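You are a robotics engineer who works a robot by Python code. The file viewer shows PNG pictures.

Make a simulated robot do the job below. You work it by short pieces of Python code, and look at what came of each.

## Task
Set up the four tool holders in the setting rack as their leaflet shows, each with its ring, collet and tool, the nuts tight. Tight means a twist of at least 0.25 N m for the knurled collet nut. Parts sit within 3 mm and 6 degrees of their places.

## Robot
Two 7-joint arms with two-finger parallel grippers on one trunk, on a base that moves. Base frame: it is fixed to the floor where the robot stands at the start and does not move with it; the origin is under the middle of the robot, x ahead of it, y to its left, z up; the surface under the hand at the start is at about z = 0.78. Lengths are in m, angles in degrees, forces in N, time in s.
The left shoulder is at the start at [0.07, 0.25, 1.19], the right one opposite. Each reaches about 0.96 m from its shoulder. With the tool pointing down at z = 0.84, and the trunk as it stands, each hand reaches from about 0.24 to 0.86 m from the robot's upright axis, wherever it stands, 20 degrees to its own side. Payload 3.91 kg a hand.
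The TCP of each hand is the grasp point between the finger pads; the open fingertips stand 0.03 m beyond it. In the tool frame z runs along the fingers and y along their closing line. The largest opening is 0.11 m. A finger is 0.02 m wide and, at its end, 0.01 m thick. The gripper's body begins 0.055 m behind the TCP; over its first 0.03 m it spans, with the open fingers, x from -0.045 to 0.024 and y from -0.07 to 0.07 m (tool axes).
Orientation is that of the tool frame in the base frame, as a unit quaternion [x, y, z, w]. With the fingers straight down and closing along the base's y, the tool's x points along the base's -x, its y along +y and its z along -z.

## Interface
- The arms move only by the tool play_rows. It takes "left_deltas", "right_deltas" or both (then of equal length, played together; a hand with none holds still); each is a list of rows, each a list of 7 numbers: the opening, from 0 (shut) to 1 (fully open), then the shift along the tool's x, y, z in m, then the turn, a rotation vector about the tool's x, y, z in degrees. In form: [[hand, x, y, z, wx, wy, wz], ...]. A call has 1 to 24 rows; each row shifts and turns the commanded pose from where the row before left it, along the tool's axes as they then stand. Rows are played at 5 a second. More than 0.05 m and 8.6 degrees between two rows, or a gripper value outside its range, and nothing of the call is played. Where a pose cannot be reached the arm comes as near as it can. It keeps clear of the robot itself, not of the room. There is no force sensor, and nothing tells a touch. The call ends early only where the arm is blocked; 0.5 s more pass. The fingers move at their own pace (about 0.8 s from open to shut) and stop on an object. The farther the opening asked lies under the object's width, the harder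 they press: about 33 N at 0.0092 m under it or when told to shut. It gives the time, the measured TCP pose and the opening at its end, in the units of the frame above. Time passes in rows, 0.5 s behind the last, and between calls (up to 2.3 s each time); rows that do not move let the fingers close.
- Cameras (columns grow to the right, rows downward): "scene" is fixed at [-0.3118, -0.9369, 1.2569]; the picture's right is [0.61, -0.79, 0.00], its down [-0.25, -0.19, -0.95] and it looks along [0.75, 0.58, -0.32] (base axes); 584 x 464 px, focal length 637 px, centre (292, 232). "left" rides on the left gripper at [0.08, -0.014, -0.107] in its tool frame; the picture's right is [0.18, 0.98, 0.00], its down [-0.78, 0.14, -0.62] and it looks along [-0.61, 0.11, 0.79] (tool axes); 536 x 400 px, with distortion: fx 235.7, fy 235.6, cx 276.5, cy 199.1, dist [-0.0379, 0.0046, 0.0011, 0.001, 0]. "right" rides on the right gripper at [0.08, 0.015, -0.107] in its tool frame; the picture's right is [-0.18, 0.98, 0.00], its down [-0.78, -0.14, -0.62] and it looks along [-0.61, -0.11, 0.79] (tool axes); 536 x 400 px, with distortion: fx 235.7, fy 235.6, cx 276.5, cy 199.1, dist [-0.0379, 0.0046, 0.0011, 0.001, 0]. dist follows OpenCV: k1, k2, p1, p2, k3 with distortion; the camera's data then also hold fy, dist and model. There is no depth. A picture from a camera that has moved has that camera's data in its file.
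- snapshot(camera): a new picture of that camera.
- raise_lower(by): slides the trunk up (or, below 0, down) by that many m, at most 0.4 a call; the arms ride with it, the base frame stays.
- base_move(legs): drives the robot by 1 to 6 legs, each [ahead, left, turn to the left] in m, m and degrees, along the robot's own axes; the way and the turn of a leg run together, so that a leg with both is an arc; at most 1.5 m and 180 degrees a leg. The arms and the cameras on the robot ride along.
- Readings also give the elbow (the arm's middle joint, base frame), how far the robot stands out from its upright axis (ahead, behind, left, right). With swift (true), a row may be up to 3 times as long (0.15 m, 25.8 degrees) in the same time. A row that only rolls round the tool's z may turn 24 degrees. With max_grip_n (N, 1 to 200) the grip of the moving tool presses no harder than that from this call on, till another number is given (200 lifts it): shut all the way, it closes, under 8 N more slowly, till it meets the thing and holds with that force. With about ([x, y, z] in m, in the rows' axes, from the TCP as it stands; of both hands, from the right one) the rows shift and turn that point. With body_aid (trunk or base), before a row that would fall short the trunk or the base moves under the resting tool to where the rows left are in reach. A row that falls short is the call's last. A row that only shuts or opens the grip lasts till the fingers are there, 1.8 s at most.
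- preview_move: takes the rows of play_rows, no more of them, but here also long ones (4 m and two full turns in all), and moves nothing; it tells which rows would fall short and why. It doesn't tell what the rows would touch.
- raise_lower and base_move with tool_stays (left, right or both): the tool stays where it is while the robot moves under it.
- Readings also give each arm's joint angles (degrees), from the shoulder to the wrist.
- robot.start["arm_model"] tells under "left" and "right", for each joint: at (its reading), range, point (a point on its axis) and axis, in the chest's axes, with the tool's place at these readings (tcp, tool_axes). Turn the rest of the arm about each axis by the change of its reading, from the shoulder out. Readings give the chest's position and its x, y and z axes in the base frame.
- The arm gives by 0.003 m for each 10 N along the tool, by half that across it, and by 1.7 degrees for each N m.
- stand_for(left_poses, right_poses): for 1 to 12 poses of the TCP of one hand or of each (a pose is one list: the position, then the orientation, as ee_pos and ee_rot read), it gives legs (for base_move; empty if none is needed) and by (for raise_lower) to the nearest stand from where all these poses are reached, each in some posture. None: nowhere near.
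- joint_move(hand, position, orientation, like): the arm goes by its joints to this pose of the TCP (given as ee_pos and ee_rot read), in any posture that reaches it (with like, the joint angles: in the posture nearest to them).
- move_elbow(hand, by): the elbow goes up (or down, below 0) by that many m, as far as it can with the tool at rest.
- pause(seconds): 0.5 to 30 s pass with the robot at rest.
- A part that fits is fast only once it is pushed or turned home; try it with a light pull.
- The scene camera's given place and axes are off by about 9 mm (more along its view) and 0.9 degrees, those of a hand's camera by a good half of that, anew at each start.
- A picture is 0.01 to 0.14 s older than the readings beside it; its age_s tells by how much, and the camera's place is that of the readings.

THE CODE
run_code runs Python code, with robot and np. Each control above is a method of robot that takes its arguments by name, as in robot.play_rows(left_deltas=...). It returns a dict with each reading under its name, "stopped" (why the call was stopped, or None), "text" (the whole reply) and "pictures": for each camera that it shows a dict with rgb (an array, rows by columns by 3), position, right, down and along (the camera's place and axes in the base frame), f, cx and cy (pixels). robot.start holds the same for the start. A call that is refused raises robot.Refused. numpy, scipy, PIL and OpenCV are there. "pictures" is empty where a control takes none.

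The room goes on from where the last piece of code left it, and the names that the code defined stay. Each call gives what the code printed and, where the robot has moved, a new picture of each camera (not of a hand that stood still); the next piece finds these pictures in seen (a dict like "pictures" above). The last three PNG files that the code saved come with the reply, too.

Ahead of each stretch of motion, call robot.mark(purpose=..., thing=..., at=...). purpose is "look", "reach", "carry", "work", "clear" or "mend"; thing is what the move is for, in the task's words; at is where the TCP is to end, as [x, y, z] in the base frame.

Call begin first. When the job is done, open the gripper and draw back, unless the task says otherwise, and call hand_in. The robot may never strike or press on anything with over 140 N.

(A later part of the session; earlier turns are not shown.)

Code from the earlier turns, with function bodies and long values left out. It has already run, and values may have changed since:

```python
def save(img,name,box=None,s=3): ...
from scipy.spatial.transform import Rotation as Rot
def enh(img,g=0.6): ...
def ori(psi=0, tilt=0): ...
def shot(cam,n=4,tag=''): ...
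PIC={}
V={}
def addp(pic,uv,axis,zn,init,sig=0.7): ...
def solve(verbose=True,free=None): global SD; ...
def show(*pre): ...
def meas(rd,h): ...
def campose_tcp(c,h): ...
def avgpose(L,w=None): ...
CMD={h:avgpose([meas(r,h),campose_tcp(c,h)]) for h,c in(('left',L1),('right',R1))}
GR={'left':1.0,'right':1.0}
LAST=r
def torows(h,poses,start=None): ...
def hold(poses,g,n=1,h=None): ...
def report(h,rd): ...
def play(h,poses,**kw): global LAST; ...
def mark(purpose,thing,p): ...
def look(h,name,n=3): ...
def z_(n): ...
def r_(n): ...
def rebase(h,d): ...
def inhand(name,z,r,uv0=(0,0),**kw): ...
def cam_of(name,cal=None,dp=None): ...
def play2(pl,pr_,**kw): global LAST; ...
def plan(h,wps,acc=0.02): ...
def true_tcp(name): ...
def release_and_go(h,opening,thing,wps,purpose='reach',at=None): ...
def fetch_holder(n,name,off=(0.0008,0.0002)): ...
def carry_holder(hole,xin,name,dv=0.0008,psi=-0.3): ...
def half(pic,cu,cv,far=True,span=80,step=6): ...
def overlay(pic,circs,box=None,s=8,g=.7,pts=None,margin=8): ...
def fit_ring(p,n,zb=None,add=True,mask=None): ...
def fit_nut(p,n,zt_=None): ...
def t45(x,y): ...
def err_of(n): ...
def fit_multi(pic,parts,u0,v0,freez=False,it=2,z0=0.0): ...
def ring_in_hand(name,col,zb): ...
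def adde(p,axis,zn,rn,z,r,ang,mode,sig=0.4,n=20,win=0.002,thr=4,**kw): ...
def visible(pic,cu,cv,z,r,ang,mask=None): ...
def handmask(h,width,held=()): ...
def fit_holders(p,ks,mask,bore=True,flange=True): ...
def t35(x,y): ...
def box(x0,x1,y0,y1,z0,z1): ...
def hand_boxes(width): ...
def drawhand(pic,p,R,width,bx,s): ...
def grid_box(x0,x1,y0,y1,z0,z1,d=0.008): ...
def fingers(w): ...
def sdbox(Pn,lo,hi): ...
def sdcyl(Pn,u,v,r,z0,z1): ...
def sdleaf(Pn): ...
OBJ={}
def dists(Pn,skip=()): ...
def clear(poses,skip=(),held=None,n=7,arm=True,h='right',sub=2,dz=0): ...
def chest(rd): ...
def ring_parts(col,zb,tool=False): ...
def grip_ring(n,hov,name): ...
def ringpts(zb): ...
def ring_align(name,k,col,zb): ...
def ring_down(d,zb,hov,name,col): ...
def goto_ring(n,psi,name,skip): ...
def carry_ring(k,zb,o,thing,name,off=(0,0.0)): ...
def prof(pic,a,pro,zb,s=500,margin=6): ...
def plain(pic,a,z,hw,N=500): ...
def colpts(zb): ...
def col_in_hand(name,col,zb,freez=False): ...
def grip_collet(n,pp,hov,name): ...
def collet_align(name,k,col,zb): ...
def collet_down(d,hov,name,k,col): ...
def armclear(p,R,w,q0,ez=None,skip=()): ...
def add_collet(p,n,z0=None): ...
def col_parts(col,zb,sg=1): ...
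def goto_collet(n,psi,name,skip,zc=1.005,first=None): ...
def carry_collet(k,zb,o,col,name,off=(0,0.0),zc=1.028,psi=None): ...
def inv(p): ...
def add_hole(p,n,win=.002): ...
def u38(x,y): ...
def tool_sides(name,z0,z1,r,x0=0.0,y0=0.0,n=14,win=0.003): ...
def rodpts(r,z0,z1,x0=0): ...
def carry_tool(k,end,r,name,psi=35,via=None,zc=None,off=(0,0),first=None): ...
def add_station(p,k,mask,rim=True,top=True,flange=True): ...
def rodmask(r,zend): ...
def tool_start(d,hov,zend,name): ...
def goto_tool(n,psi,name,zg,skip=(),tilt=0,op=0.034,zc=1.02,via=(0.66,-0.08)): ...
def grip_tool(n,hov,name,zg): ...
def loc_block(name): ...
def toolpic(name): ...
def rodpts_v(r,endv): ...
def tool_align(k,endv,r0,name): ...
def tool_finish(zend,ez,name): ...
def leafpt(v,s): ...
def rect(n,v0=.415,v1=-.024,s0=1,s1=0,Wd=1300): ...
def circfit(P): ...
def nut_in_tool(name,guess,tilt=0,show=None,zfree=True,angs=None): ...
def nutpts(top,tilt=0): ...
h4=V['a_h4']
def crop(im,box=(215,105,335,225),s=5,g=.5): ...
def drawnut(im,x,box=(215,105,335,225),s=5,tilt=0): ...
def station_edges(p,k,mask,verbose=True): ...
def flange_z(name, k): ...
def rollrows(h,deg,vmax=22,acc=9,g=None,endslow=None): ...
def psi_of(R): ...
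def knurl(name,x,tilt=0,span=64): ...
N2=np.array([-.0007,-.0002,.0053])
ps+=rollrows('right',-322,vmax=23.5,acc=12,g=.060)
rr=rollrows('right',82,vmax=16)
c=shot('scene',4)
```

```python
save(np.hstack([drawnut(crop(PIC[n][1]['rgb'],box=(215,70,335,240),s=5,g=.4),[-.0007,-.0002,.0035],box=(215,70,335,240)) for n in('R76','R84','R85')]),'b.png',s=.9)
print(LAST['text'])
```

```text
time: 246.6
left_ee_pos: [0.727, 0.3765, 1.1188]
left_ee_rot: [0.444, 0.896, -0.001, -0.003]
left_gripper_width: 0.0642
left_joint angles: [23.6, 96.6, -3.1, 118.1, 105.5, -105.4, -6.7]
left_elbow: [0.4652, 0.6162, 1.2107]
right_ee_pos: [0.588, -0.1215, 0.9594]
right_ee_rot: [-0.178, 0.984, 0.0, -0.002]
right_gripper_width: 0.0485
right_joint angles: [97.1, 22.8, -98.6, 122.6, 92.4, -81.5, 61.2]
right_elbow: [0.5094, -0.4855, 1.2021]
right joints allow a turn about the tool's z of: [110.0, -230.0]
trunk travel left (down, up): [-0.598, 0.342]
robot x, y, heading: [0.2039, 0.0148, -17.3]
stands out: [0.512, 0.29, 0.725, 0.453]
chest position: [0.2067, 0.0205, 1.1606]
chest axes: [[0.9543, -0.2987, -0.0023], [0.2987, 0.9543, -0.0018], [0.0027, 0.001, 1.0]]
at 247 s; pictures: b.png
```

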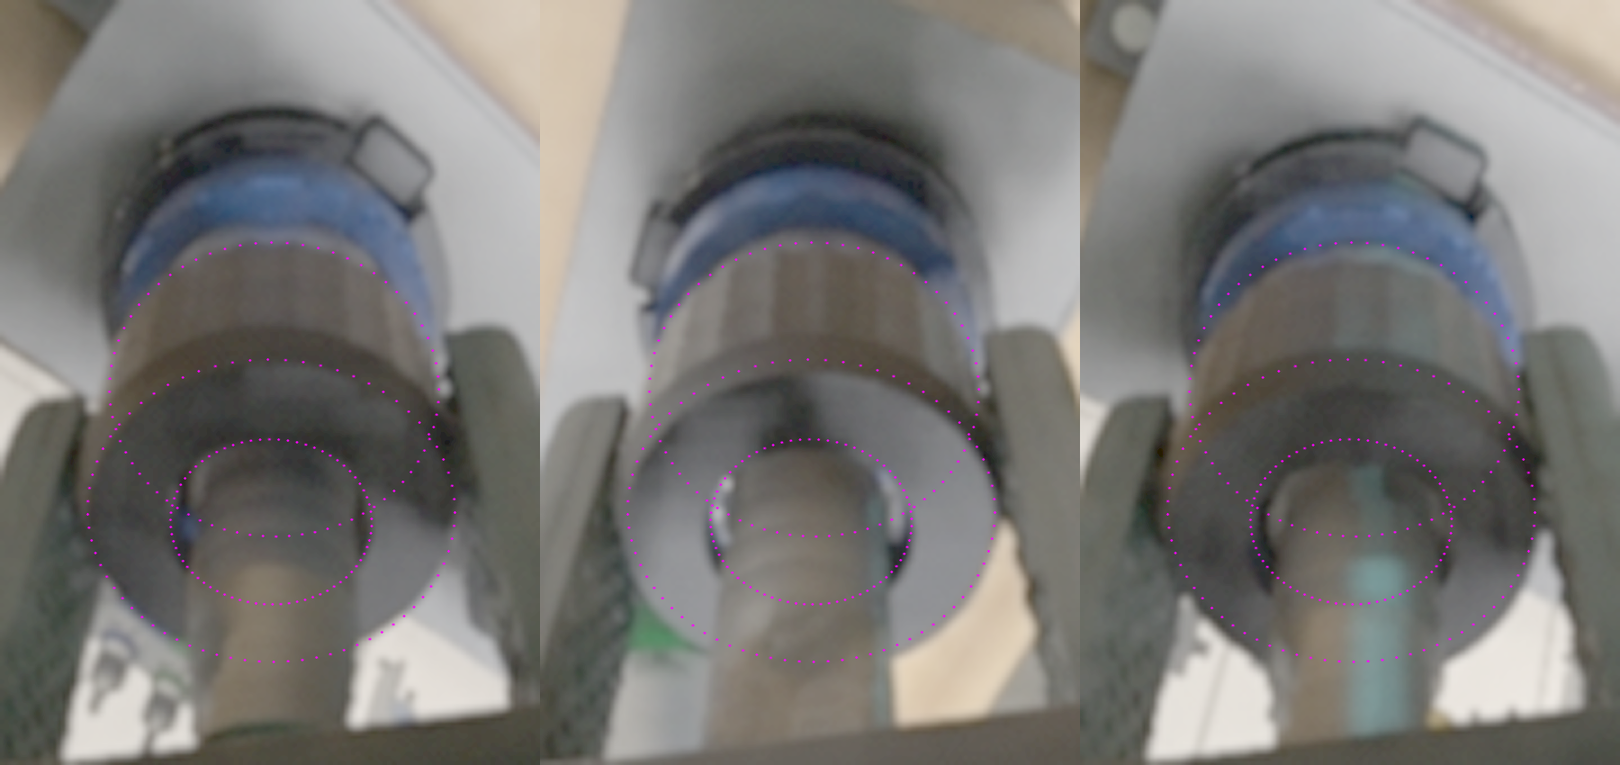

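```python
def lag(name):
    c=PIC[name][1]; R=c['tcp_cmd'][1]
    l=[Rot.from_matrix(c[k][1]@R.T).as_rotvec(degrees=True)[2] for k in('tcp_meas','tcp_cam')]
    print(name,'lag about the vertical, deg',np.round(l,2),'-> N m',(np.mean(l)/1.7).round(2)); return np.mean(l)
p,R=CMD['right']
rd=play('right',[(p,R@Rot.from_euler('z',1.5,degrees=True).as_matrix(),GR['right'])],max_grip_n=25); look('right','R86',3); lag('R86')
N3=np.array([-.003,-.0002,.003])
save(np.vstack([knurl(n,x_) for n,x_ in(('R84',[-.001,-.0002,.003]),('R85',N3),('R86',N3))]),'a.png',s=1.6)
```

```text
right t 247.1 at [0.5971 0.0627 0.9594] err mm [ 0.9  1.3 -1.1] deg [-0.1   0.2   0.98] width 0.0482 q [97.1, 22.8, -98.6, 122.6, 92.4, -81.5, 62.0] elbow [ 0.63 -0.3   1.2 ] 
R86 camera-derived TCP minus command, mm [-0.2  0.   0.1] [-0.1   0.17  0.8 ]
R86 lag about the vertical, deg [0.98 0.8 ] -> N m 0.52
at 247 s; pictures: scene, a.png
```

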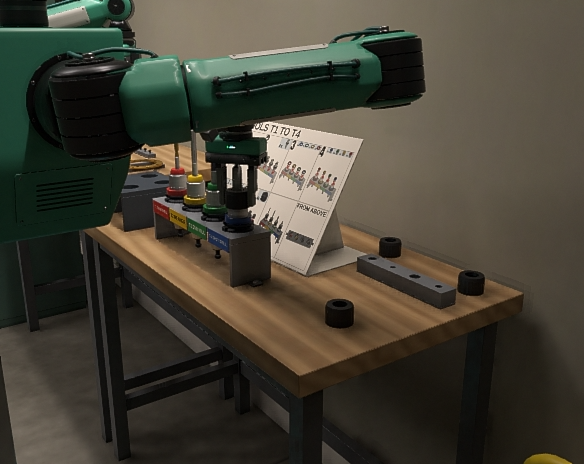

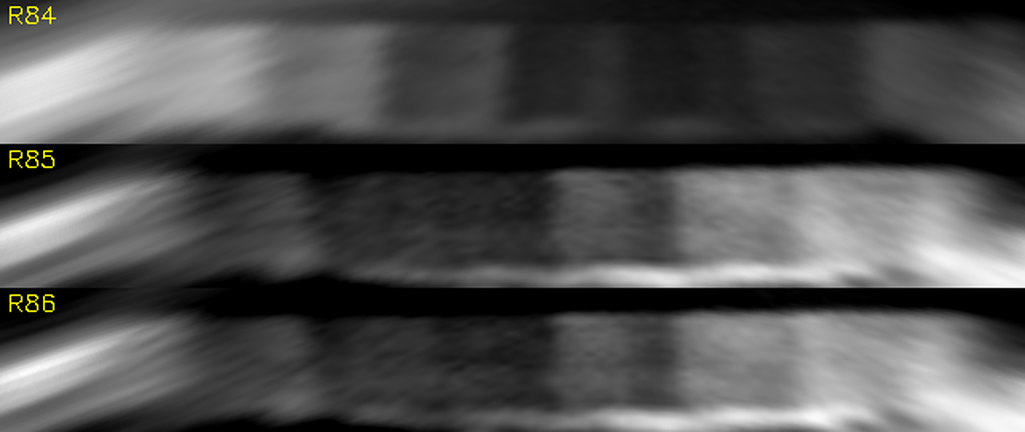

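```python
p,R=CMD['right']
rd=play('right',[(p,R@Rot.from_euler('z',1.5,degrees=True).as_matrix(),GR['right'])]); look('right','R87',3); lag('R87')
save(np.vstack([knurl(n,x_) for n,x_ in(('R85',N3),('R86',N3),('R87',N3))]),'a.png',s=1.6)
save(np.hstack([crop(PIC[n][1]['rgb'],box=(215,70,335,240),s=5,g=.4) for n in('R85','R86','R87')]),'b.png',s=.9)
```

```text
right t 247.6 at [0.597  0.0628 0.9594] err mm [ 0.8  1.4 -1.1] deg [-0.2   0.15  0.5 ] width 0.0482 q [97.1, 22.9, -98.6, 122.6, 92.4, -81.5, 64.0] elbow [ 0.63 -0.3   1.21] 
R87 camera-derived TCP minus command, mm [-0.4  1.8 -0.3] [-0.07  0.16  0.42]
R87 lag about the vertical, deg [0.5  0.42] -> N m 0.27
at 248 s; pictures: scene, a.png, b.png
```

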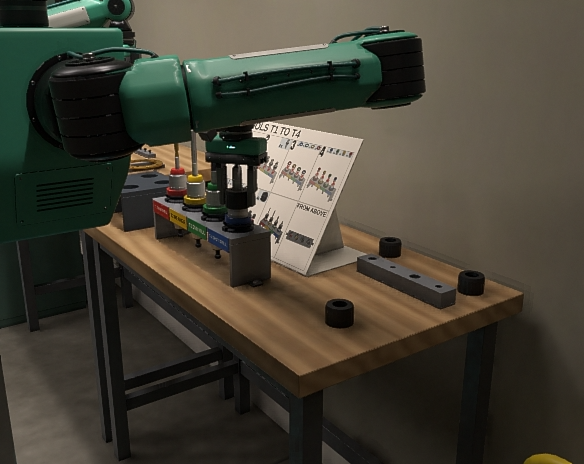

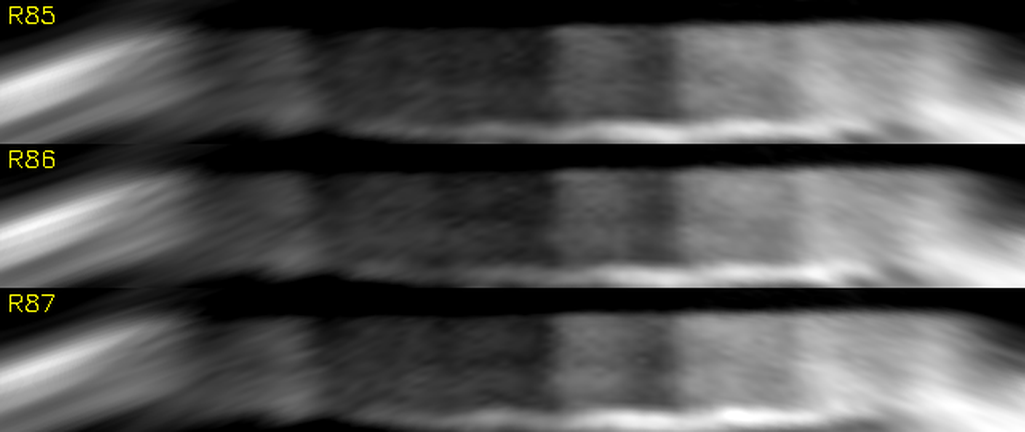

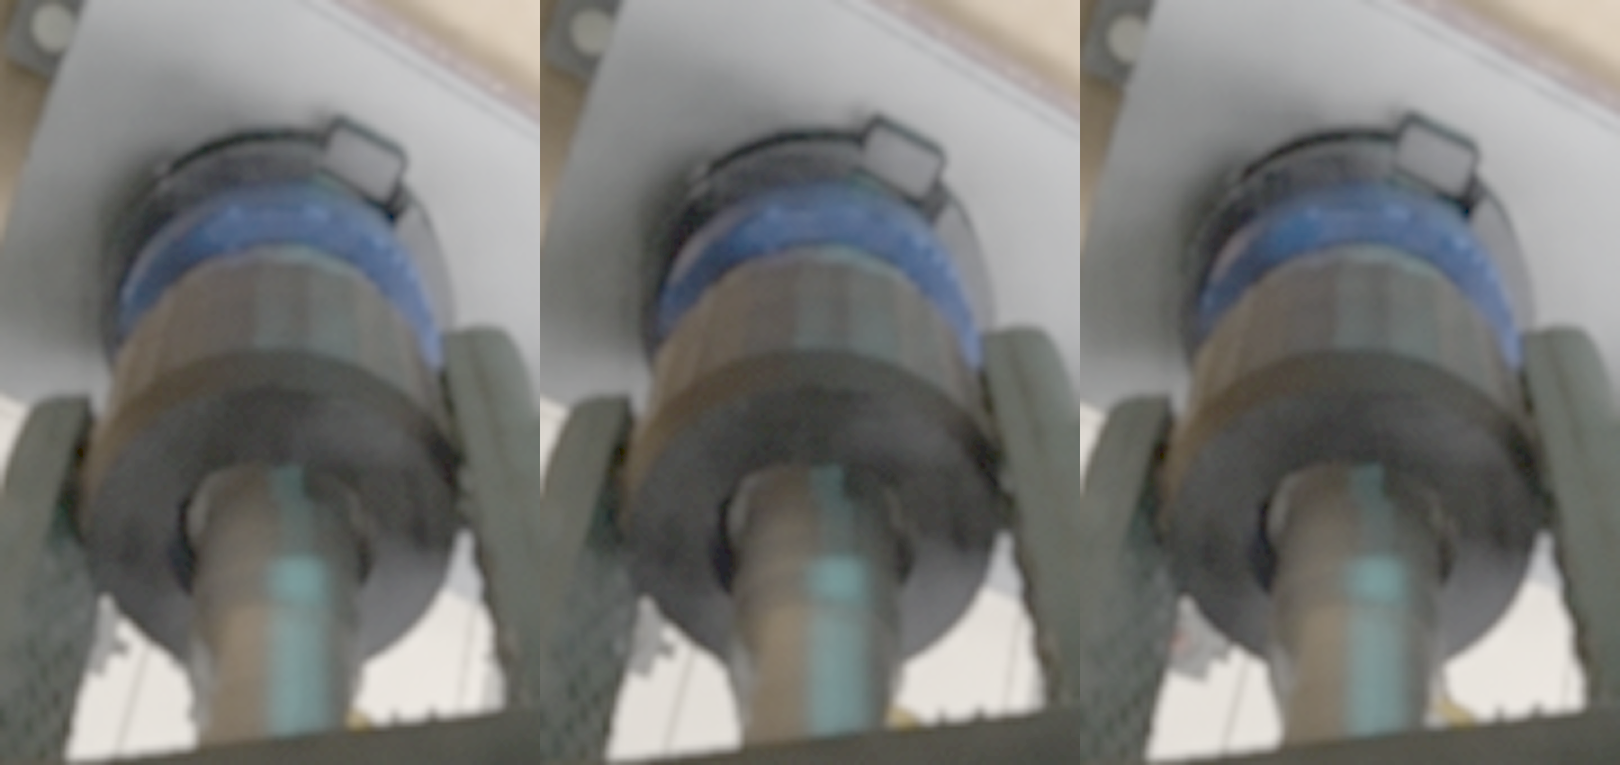

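```python
p,R=CMD['right']
rd=play('right',[(p,R@Rot.from_euler('z',a_,degrees=True).as_matrix(),GR['right']) for a_ in(3,6,8)]); look('right','R88',3); lag('R88')
save(np.vstack([knurl(n,x_) for n,x_ in(('R85',N3),('R87',N3),('R88',N3))]),'a.png',s=1.6)
save(np.hstack([crop(PIC[n][1]['rgb'],box=(215,70,335,240),s=5,g=.4) for n in('R85','R87','R88')]),'b.png',s=.9)
```

```text
right t 248.6 at [0.597  0.063  0.9594] err mm [ 0.7  1.6 -1.1] deg [-0.09  0.21  0.65] width 0.0482 q [97.1, 22.7, -99.2, 122.6, 92.1, -81.0, 71.8] elbow [ 0.64 -0.3   1.21] 
R88 camera-derived TCP minus command, mm [-0.3 -0.3 -0.1] [0.03 0.28 0.6 ]
R88 lag about the vertical, deg [0.65 0.6 ] -> N m 0.37
at 249 s; pictures: scene, right, a.png, b.png
```

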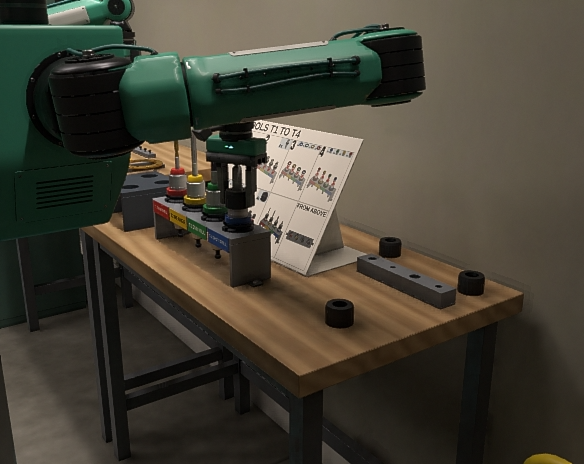

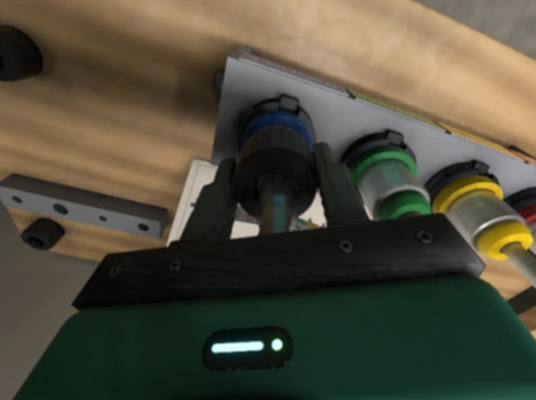

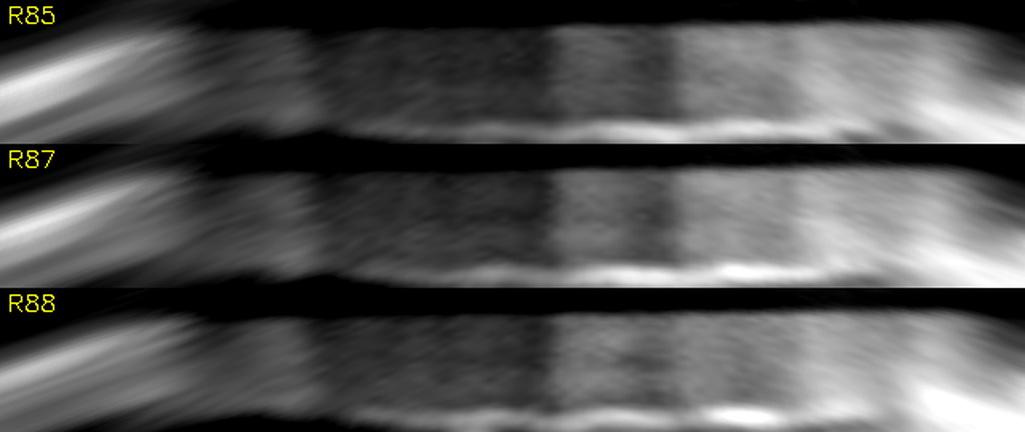

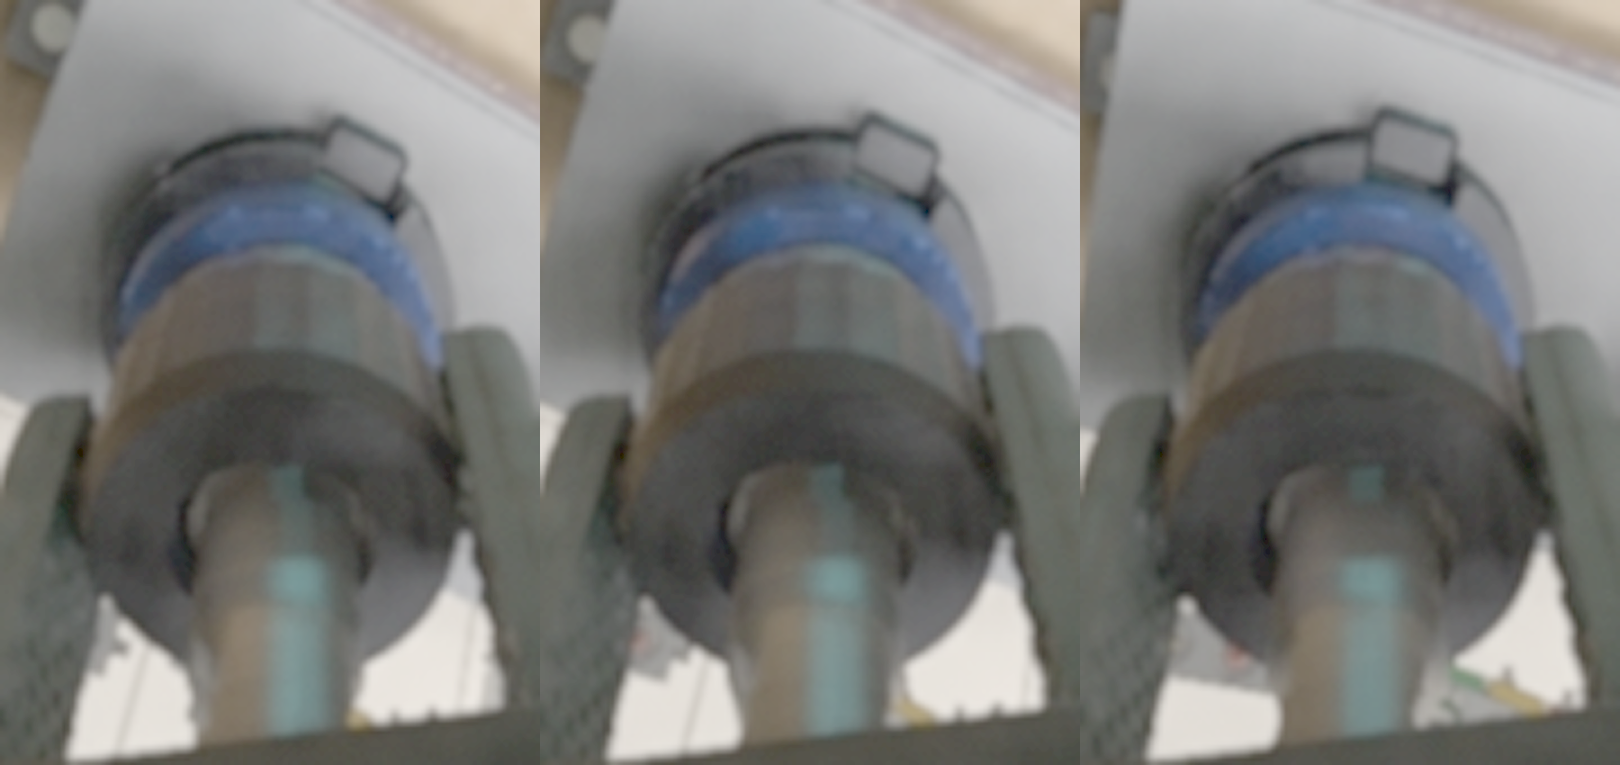

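```python
p,R=CMD['right']
rd=play('right',[(p,R@Rot.from_euler('z',a_,degrees=True).as_matrix(),GR['right']) for a_ in(4,9,14,18,20)]); look('right','R89',3); lag('R89')
save(np.vstack([knurl(n,x_) for n,x_ in(('R87',N3),('R88',N3),('R89',N3))]),'a.png',s=1.6)
save(np.hstack([crop(PIC[n][1]['rgb'],box=(215,70,335,240),s=5,g=.4) for n in('R81','R88','R89')]),'b.png',s=.9)
```

```text
right t 249.9 at [0.596  0.0626 0.9594] err mm [-0.2  1.2 -1.1] deg [0.09 0.14 0.8 ] width 0.0493 q [96.9, 22.8, -99.0, 122.6, 91.9, -81.0, 91.6] elbow [ 0.64 -0.31  1.21] 
R89 camera-derived TCP minus command, mm [-1.   2.  -0.2] [0.2  0.17 0.83]
R89 lag about the vertical, deg [0.8  0.83] -> N m 0.48
at 250 s; pictures: scene, right, a.png, b.png
```

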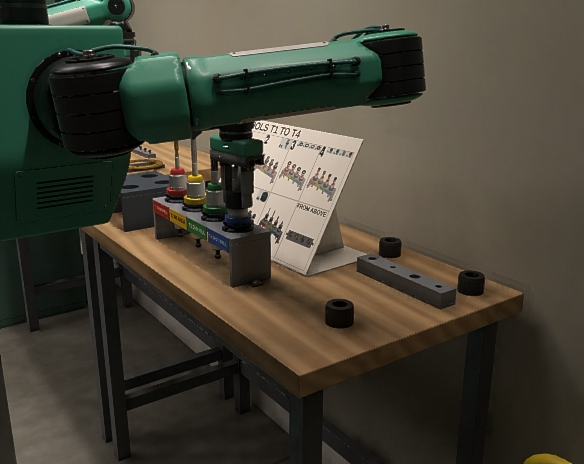

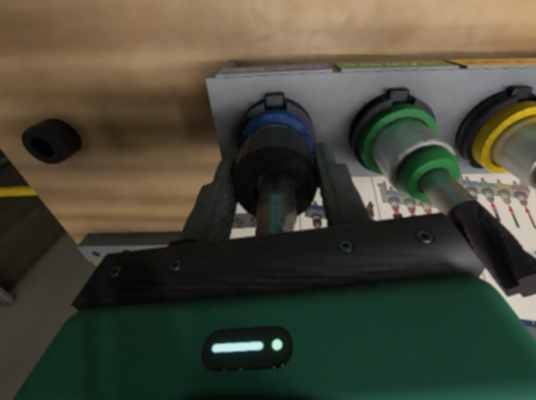

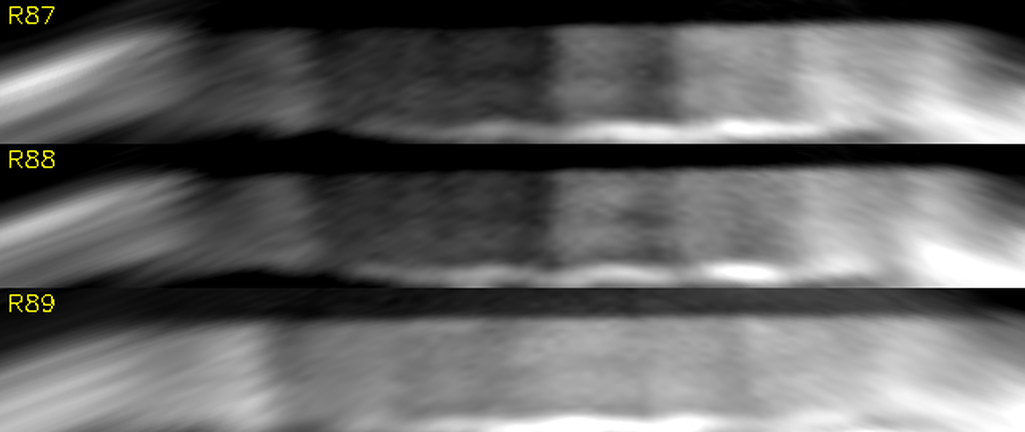

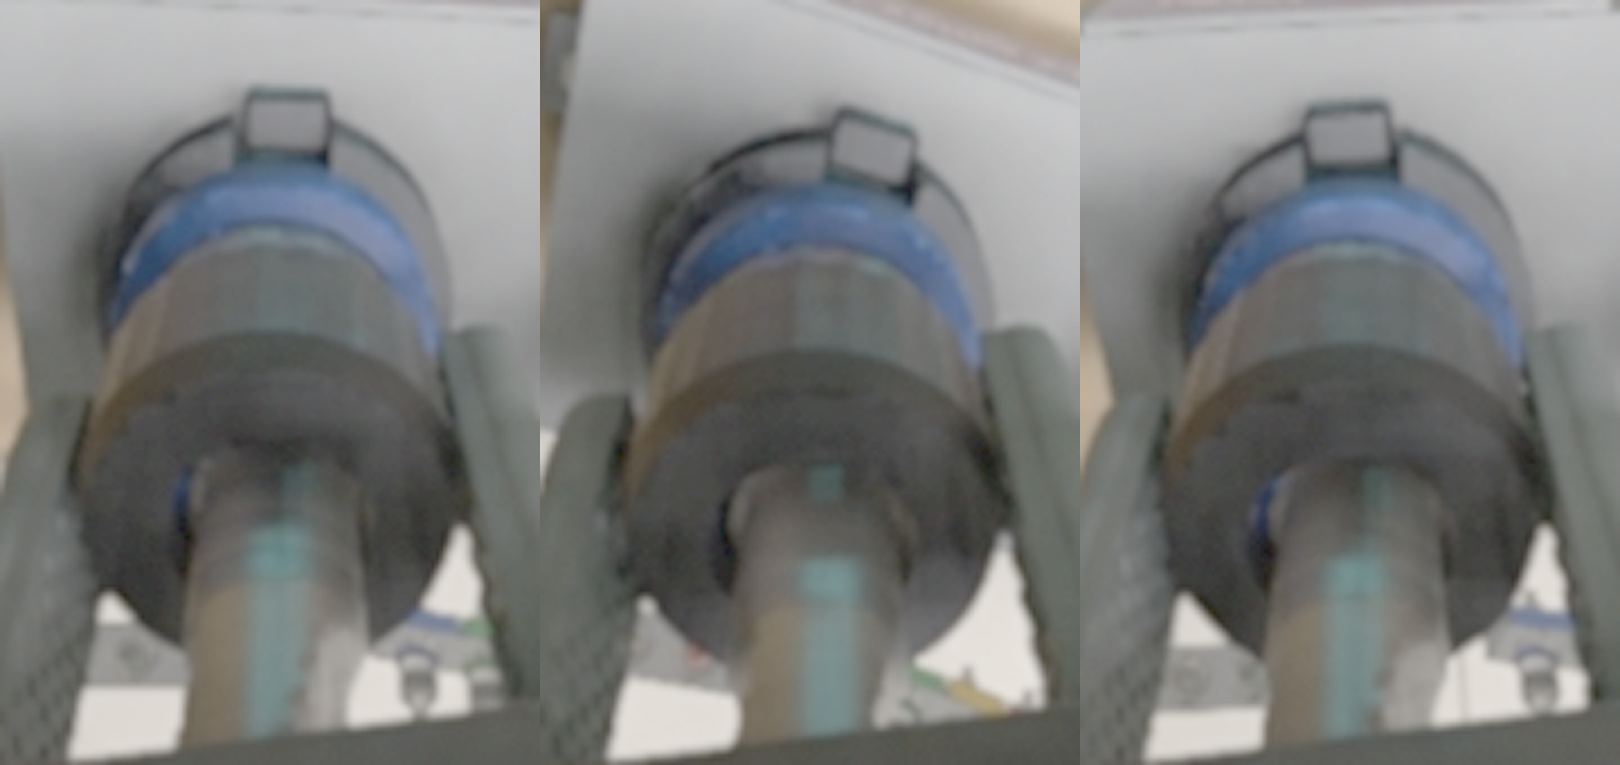

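```python
p,R=CMD['right']
rd=play('right',[(p,R,0.0)]+[(p,R@Rot.from_euler('z',a_,degrees=True).as_matrix(),0.0) for a_ in(2,4,5)],max_grip_n=45); look('right','R90',3); lag('R90')
N4=np.array([-.0022,-.0002,.003])
save(np.vstack([knurl(n,x_) for n,x_ in(('R88',N3),('R89',N4),('R90',N4))]),'a.png',s=1.6)
save(np.hstack([crop(PIC[n][1]['rgb'],box=(215,70,335,240),s=5,g=.4) for n in('R89','R90')]),'b.png',s=.9)
```

```text
right t 251.0 at [0.5978 0.064  0.9595] err mm [ 1.5  2.6 -1. ] deg [-0.02  0.11  0.74] width 0.0495 q [96.8, 22.7, -99.0, 122.4, 92.0, -81.1, 96.5] elbow [ 0.63 -0.3   1.21] 
R90 camera-derived TCP minus command, mm [ 1.9  0.6 -1.7] [-0.01  0.16  0.74]
R90 lag about the vertical, deg [0.74 0.74] -> N m 0.44
at 251 s; pictures: scene, right, a.png, b.png
```

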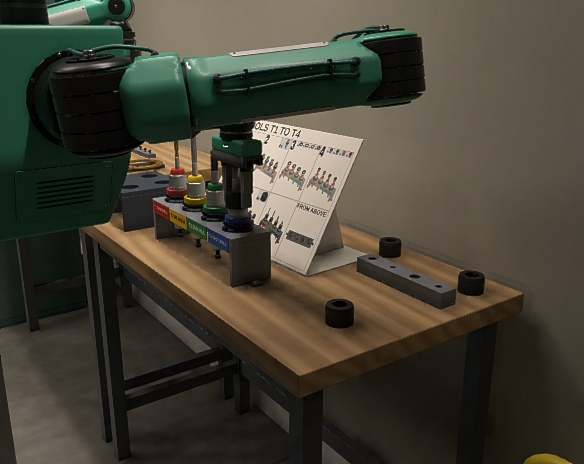

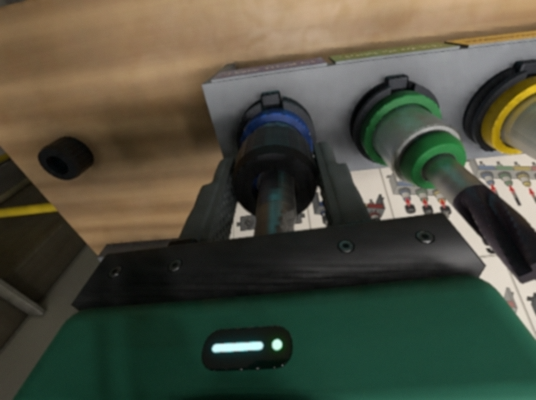

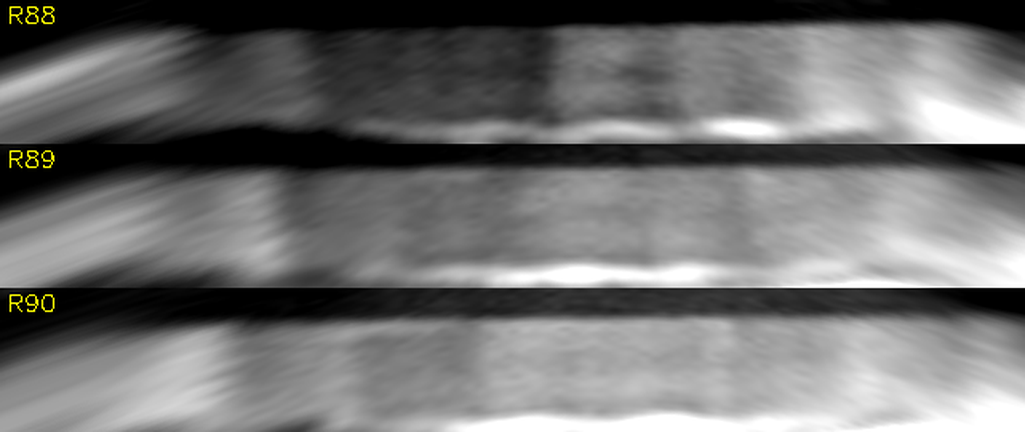

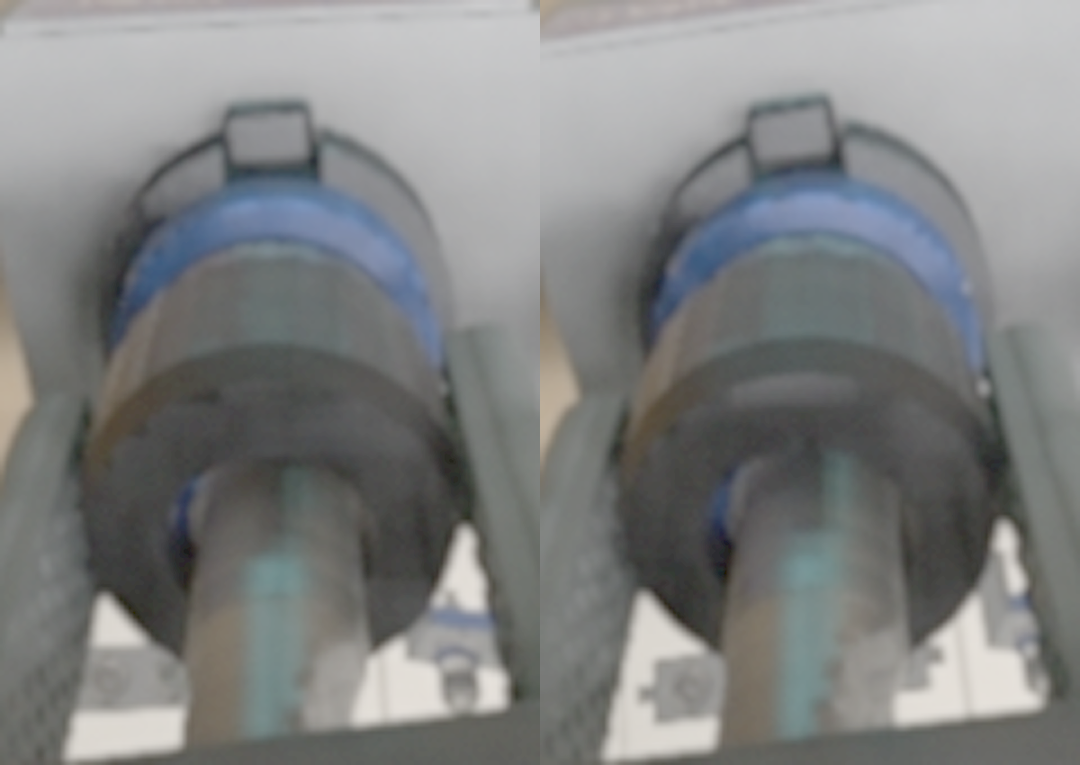

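```python
OBJ.pop('nutA'); OBJ['N4']=(*h4,.025,.923,.957); OBJ['T4']=(*h4,.0105,.93,1.011)
h1,h2,h3=[V['a_h%d'%k] for k in(1,2,3)]
save(np.hstack([overlay(n,[(*h3,1.021,.008)],s=500,margin=25,g=.6) for n in('R66','R67','R89')]),'a.png',s=1)
p0,R0=CMD['right']; b=V['a_nutB']
sv=(CMD['right'],GR['right']); GR['right']=0.066/.11
ps=plan('right',[dict(p=p0+[0,0,.105],v=.035,b=.025),dict(p=[b[0],b[1]+.01,1.02],R=ori(85),g=.072,b=.07),dict(p=[b[0],b[1],.89],R=ori(135),b=.01),dict(p=[b[0],b[1],.852],v=.02)])
print(len(ps)); clear(ps,n=8)
CMD['right'],GR['right']=sv
print(robot.preview_move(right_deltas=torows('right',ps[:24]))['text'])
```

```text
24
fing-N4 6 (row 0); fing-H4 11 (row 0); fing-C4 14 (row 0); fing-nutB 14 (row 23); body-T4 15 (row 0); fing-T4 16 (row 5); body-T3 27 (row 0); fing-H3 29 (row 0)
end joints [  81.   67. -102.  125.   76.  -76.  -74.] elbow [ 0.44 -0.53  1.13]
every row is in reach
at 251 s; pictures: scene, a.png
```

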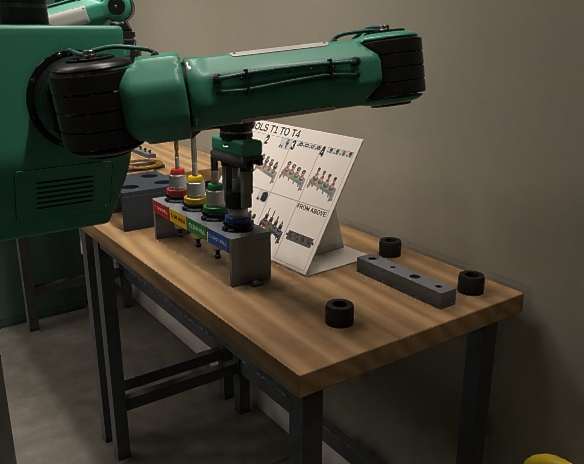

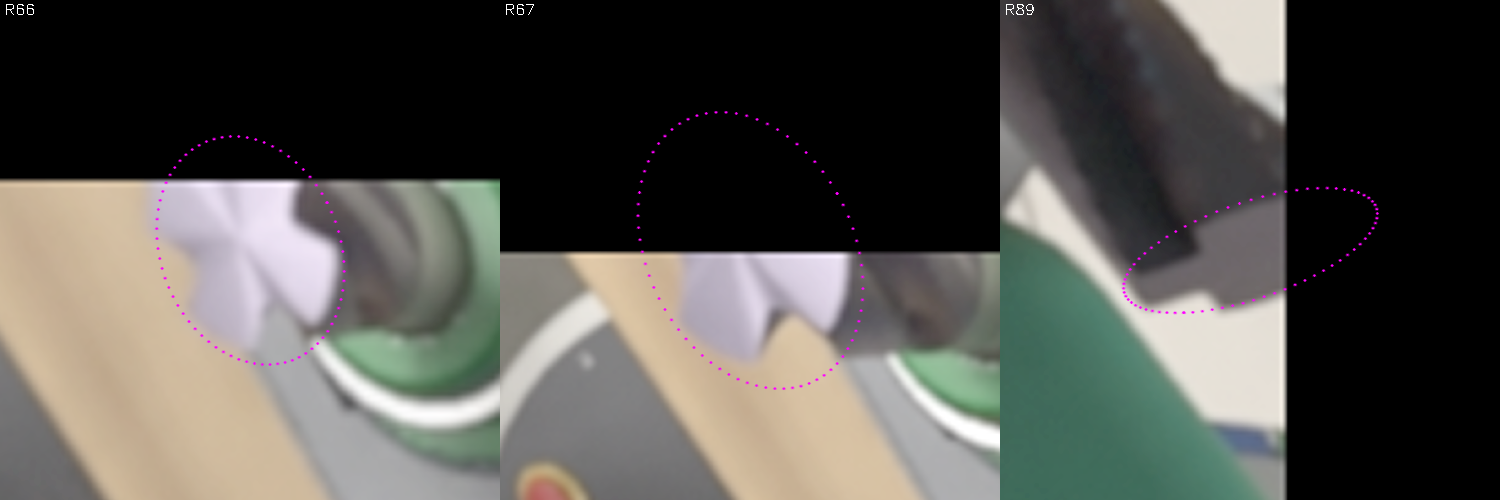

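```python
mark('clear','collet nut on T4',p0+[0,0,.105])
play('right',hold([],.066,1,'right'))
mark('reach','collet nut',[b[0],b[1],.821])
ps=plan('right',[dict(p=p0+[0,0,.105],v=.035,b=.025),dict(p=[b[0],b[1]+.01,1.02],R=ori(85),g=.072,b=.07),dict(p=[b[0],b[1],.89],R=ori(135),b=.01),dict(p=[b[0],b[1],.852],v=.02)])
play('right',ps); look('right','R91',3)
p,R=true_tcp('R91'); g0=R.T@(np.r_[b,z_('nut')]-p); print(g0)
x=nut_in_tool('R91',g0,show='a.png')
c=shot('scene',4); save(enh(c['rgb'],.7),'b.png',box=(140,110,290,250),s=7)
```

```text
right t 251.8 at [0.5969 0.0615 0.9592] err mm [ 0.7  0.1 -1.3] deg [ 0.05  0.36 -0.43] width 0.0656 q [96.9, 22.8, -99.0, 122.3, 92.1, -81.2, 97.5] elbow [ 0.63 -0.3   1.21] 
right t 257.5 at [ 0.6269 -0.2203  0.8488] err mm [ 0.3  1.4 -3.2] deg [0.5  0.11 0.15] width 0.0718 q [80.4, 66.5, -100.7, 125.3, 75.4, -76.2, -73.9] elbow [ 0.44 -0.52  1.13] 
R91 camera-derived TCP minus command, mm [-0.1  3.  -2.1] [ 0.3  -0.06  0.11]
[0.0017 0.0018 0.0363]
R91 nut top centre in tool frame mm [-0.41  2.16 36.36] 60 21 rms 0.1
at 258 s; pictures: scene, right, a.png, b.png
```

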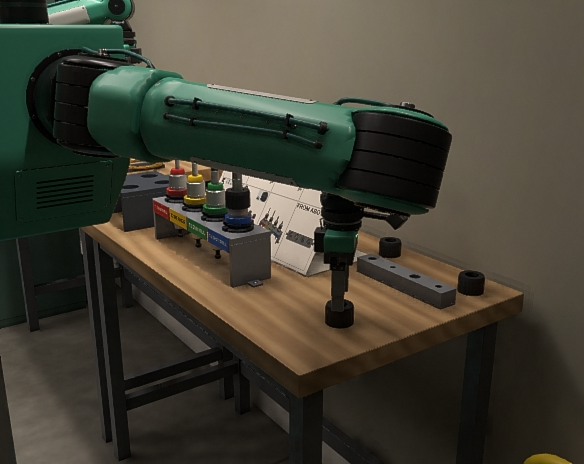

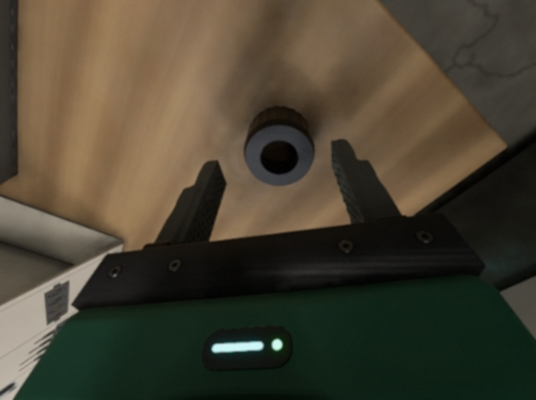

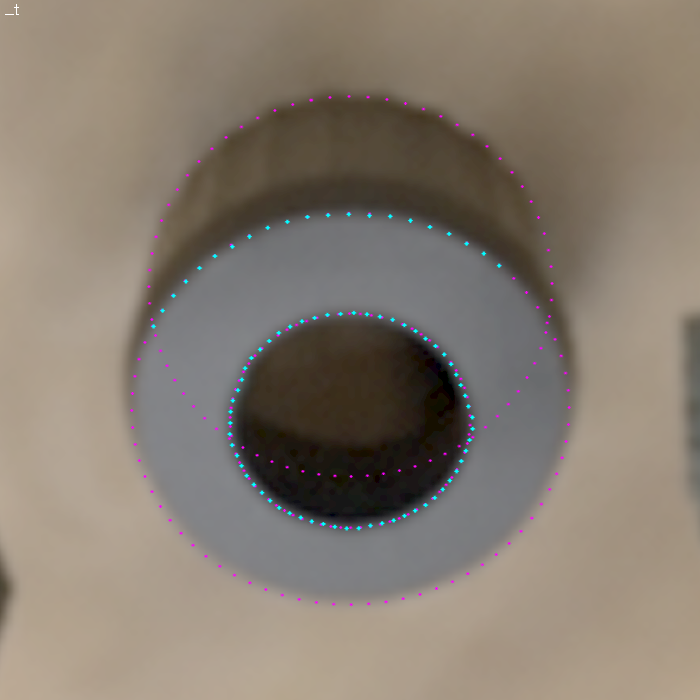

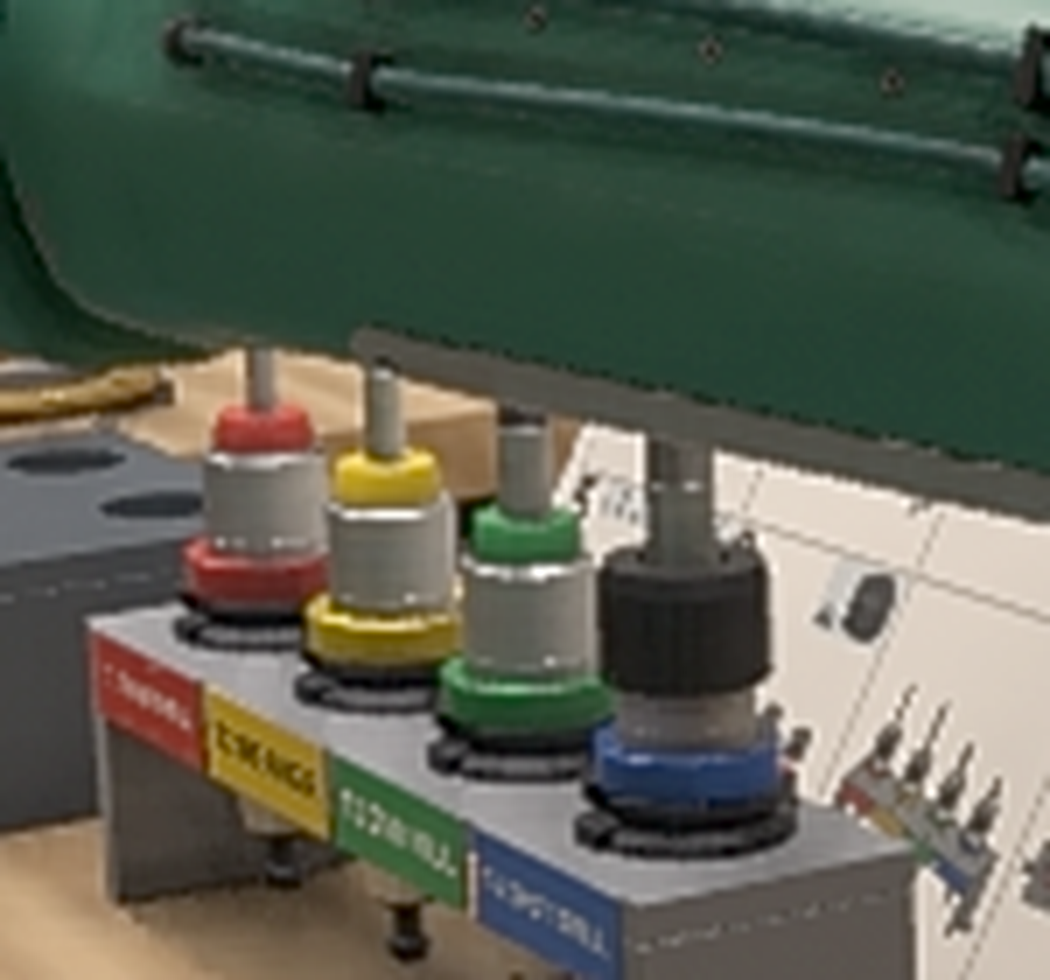

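```python
p,R=CMD['right']; d=np.array([-.0002,.0021,.0274])
ps=plan('right',[dict(p=p+R@[d[0],d[1],.008],g=.066,v=.015,b=.004),dict(p=p+R@d,v=.012)])
play('right',ps); look('right','R92',3)
x=nut_in_tool('R92',[0,0,.009],show='a.png')
```

```text
right t 258.6 at [ 0.6253 -0.2217  0.8222] err mm [ 0.4  1.5 -2.4] deg [0.42 0.25 0.15] width 0.0659 q [77.4, 65.8, -101.9, 123.8, 72.3, -73.5, -73.7] elbow [ 0.44 -0.52  1.12] 
R92 camera-derived TCP minus command, mm [ 0.9  2.7 -2. ] [0.29 0.08 0.09]
R92 nut top centre in tool frame mm [-0.01  0.17  8.41] 60 21 rms 0.1
at 259 s; pictures: scene, right, a.png
```

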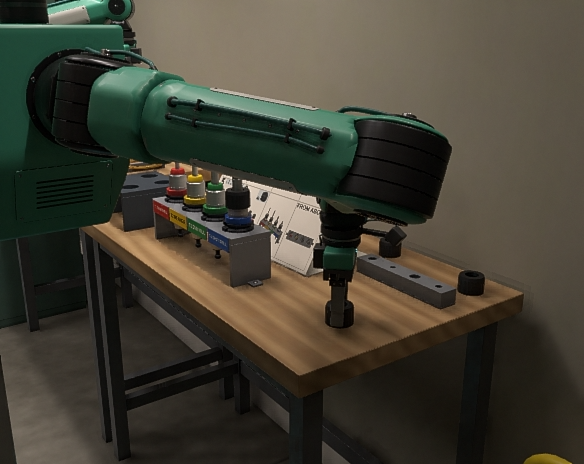

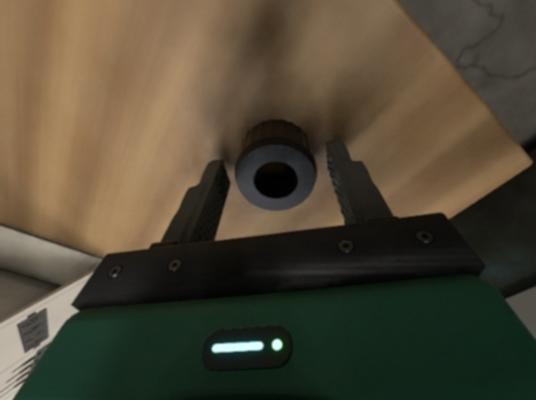

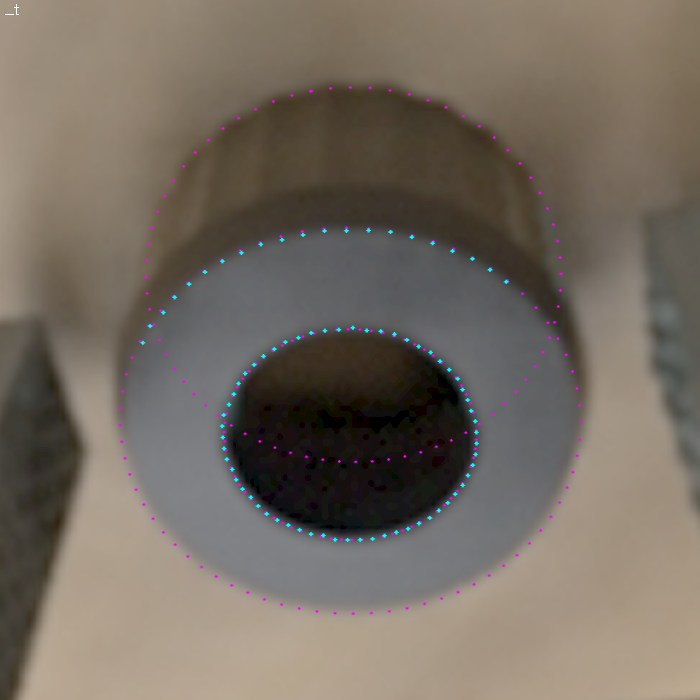

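```python
play('right',hold([],.040,2,'right'))
OBJ.pop('nutB',None); p,R=CMD['right']; NT=np.array([0,-.0002,.0084]); xy=h3-np.array([.001,.0015])
ps=plan('right',[dict(p=p+[0,0,.03],v=.025,b=.01),dict(p=[p[0]-.01,p[1]+.10,1.09],R=ori(195),b=.09),dict(p=[*xy,1.10],R=ori(260),b=.025),dict(p=[*xy,1.06],v=.025),dict(p=[*xy,1.008],v=.018)])
print(len(ps)); m_=clear(ps,skip=('T3',),held=(.049,nutpts(NT)),n=8)
print([ (q[0]-np.r_[h3,0]).round(3) for q in ps[-8:]])
print(robot.preview_move(right_deltas=torows('right',ps[:24]))['text'])
```

```text
right t 259.3 at [ 0.6248 -0.2217  0.8223] err mm [-0.1  1.4 -2.3] deg [0.17 0.2  0.15] width 0.0494 q [77.4, 65.8, -101.9, 123.9, 72.3, -73.6, -73.6] elbow [ 0.44 -0.52  1.12] 
23
held-table 13 (row 0); held-C3 17 (row 22); fing-table 23 (row 0); held-H3 27 (row 22); fing-C3 27 (row 22); fing-H3 37 (row 22); held-N4 40 (row 22); held-T4 44 (row 13)
end joints [  94.    9.  -89.  111.   94.  -91. -158.] elbow [ 0.65 -0.21  1.19]
[array([ 0.003, -0.065,  1.098]), array([ 0.001, -0.032,  1.099]), array([-0.   , -0.01 ,  1.095]), array([-0.001, -0.002,  1.076]), array([-0.001, -0.002,  1.055]), array([-0.001, -0.002,  1.037]), array([-0.001, -0.002,  1.02 ]), array([-0.001, -0.002,  1.008])]
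every row is in reach
at 259 s; pictures: scene, right
```

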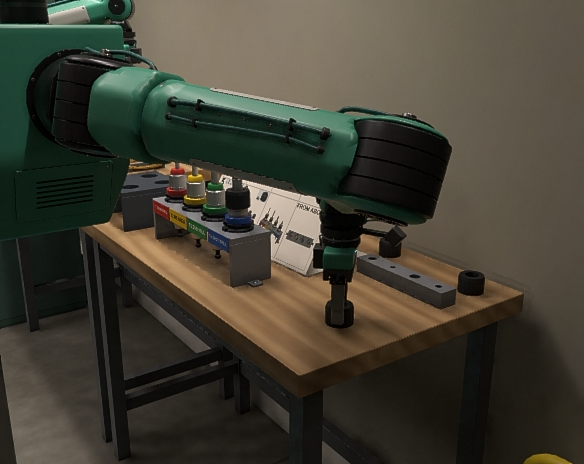

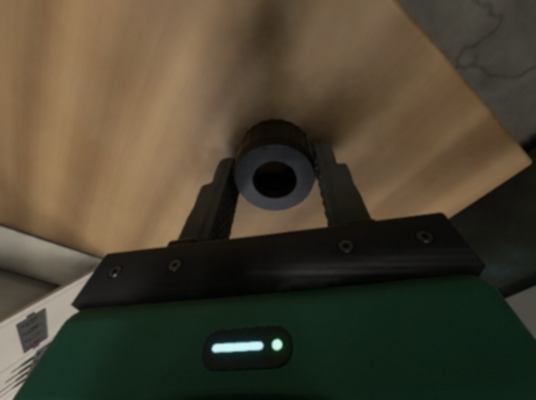

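```python
mark('carry','collet nut for T3',[*h3,.972])
ps=plan('right',[dict(p=p+[0,0,.03],v=.025,b=.01),dict(p=[p[0]-.01,p[1]+.10,1.09],R=ori(195),b=.09),dict(p=[*xy,1.10],R=ori(260),b=.025),dict(p=[*xy,1.07],v=.022),dict(p=[*xy,1.04],v=.015)])
play('right',ps); look('right','R93',3)
m=handmask('right',.0496,held=[dict(x=0,y=0,prof=[(.007,.0255),(.041,.0255)])])
E=station_edges('R93',3,m); solve(free=['dp_R93'],verbose=False); err_of('R93'); print(h3)
save(overlay('R93',[(*h3,z_('hold'),.0188),(*h3,z_('flB'),.0309),(*h3,1.021,.008)],s=800,margin=25,g=.6,pts=E),'b.png',s=1)
save(drawnut(crop(PIC['R93'][1]['rgb']),NT),'a.png',s=1)
```

```text
right t 264.9 at [0.5976 0.1539 1.039 ] err mm [ 0.8  1.4 -1. ] deg [-0.25  0.06  0.09] width 0.0494 q [97.7, 9.6, -86.2, 111.1, 98.7, -92.0, -157.8] elbow [ 0.65 -0.22  1.21] 
R93 camera-derived TCP minus command, mm [ 0.6  0.8 -0.2] [-0.17 -0.01  0.11]
R93 true [0.5983 0.1546 1.0389] err [ 1.5  2.2 -1.1] [-0.15 -0.06  0.11]
[0.5978 0.1539]
at 265 s; pictures: scene, right, b.png, a.png
```

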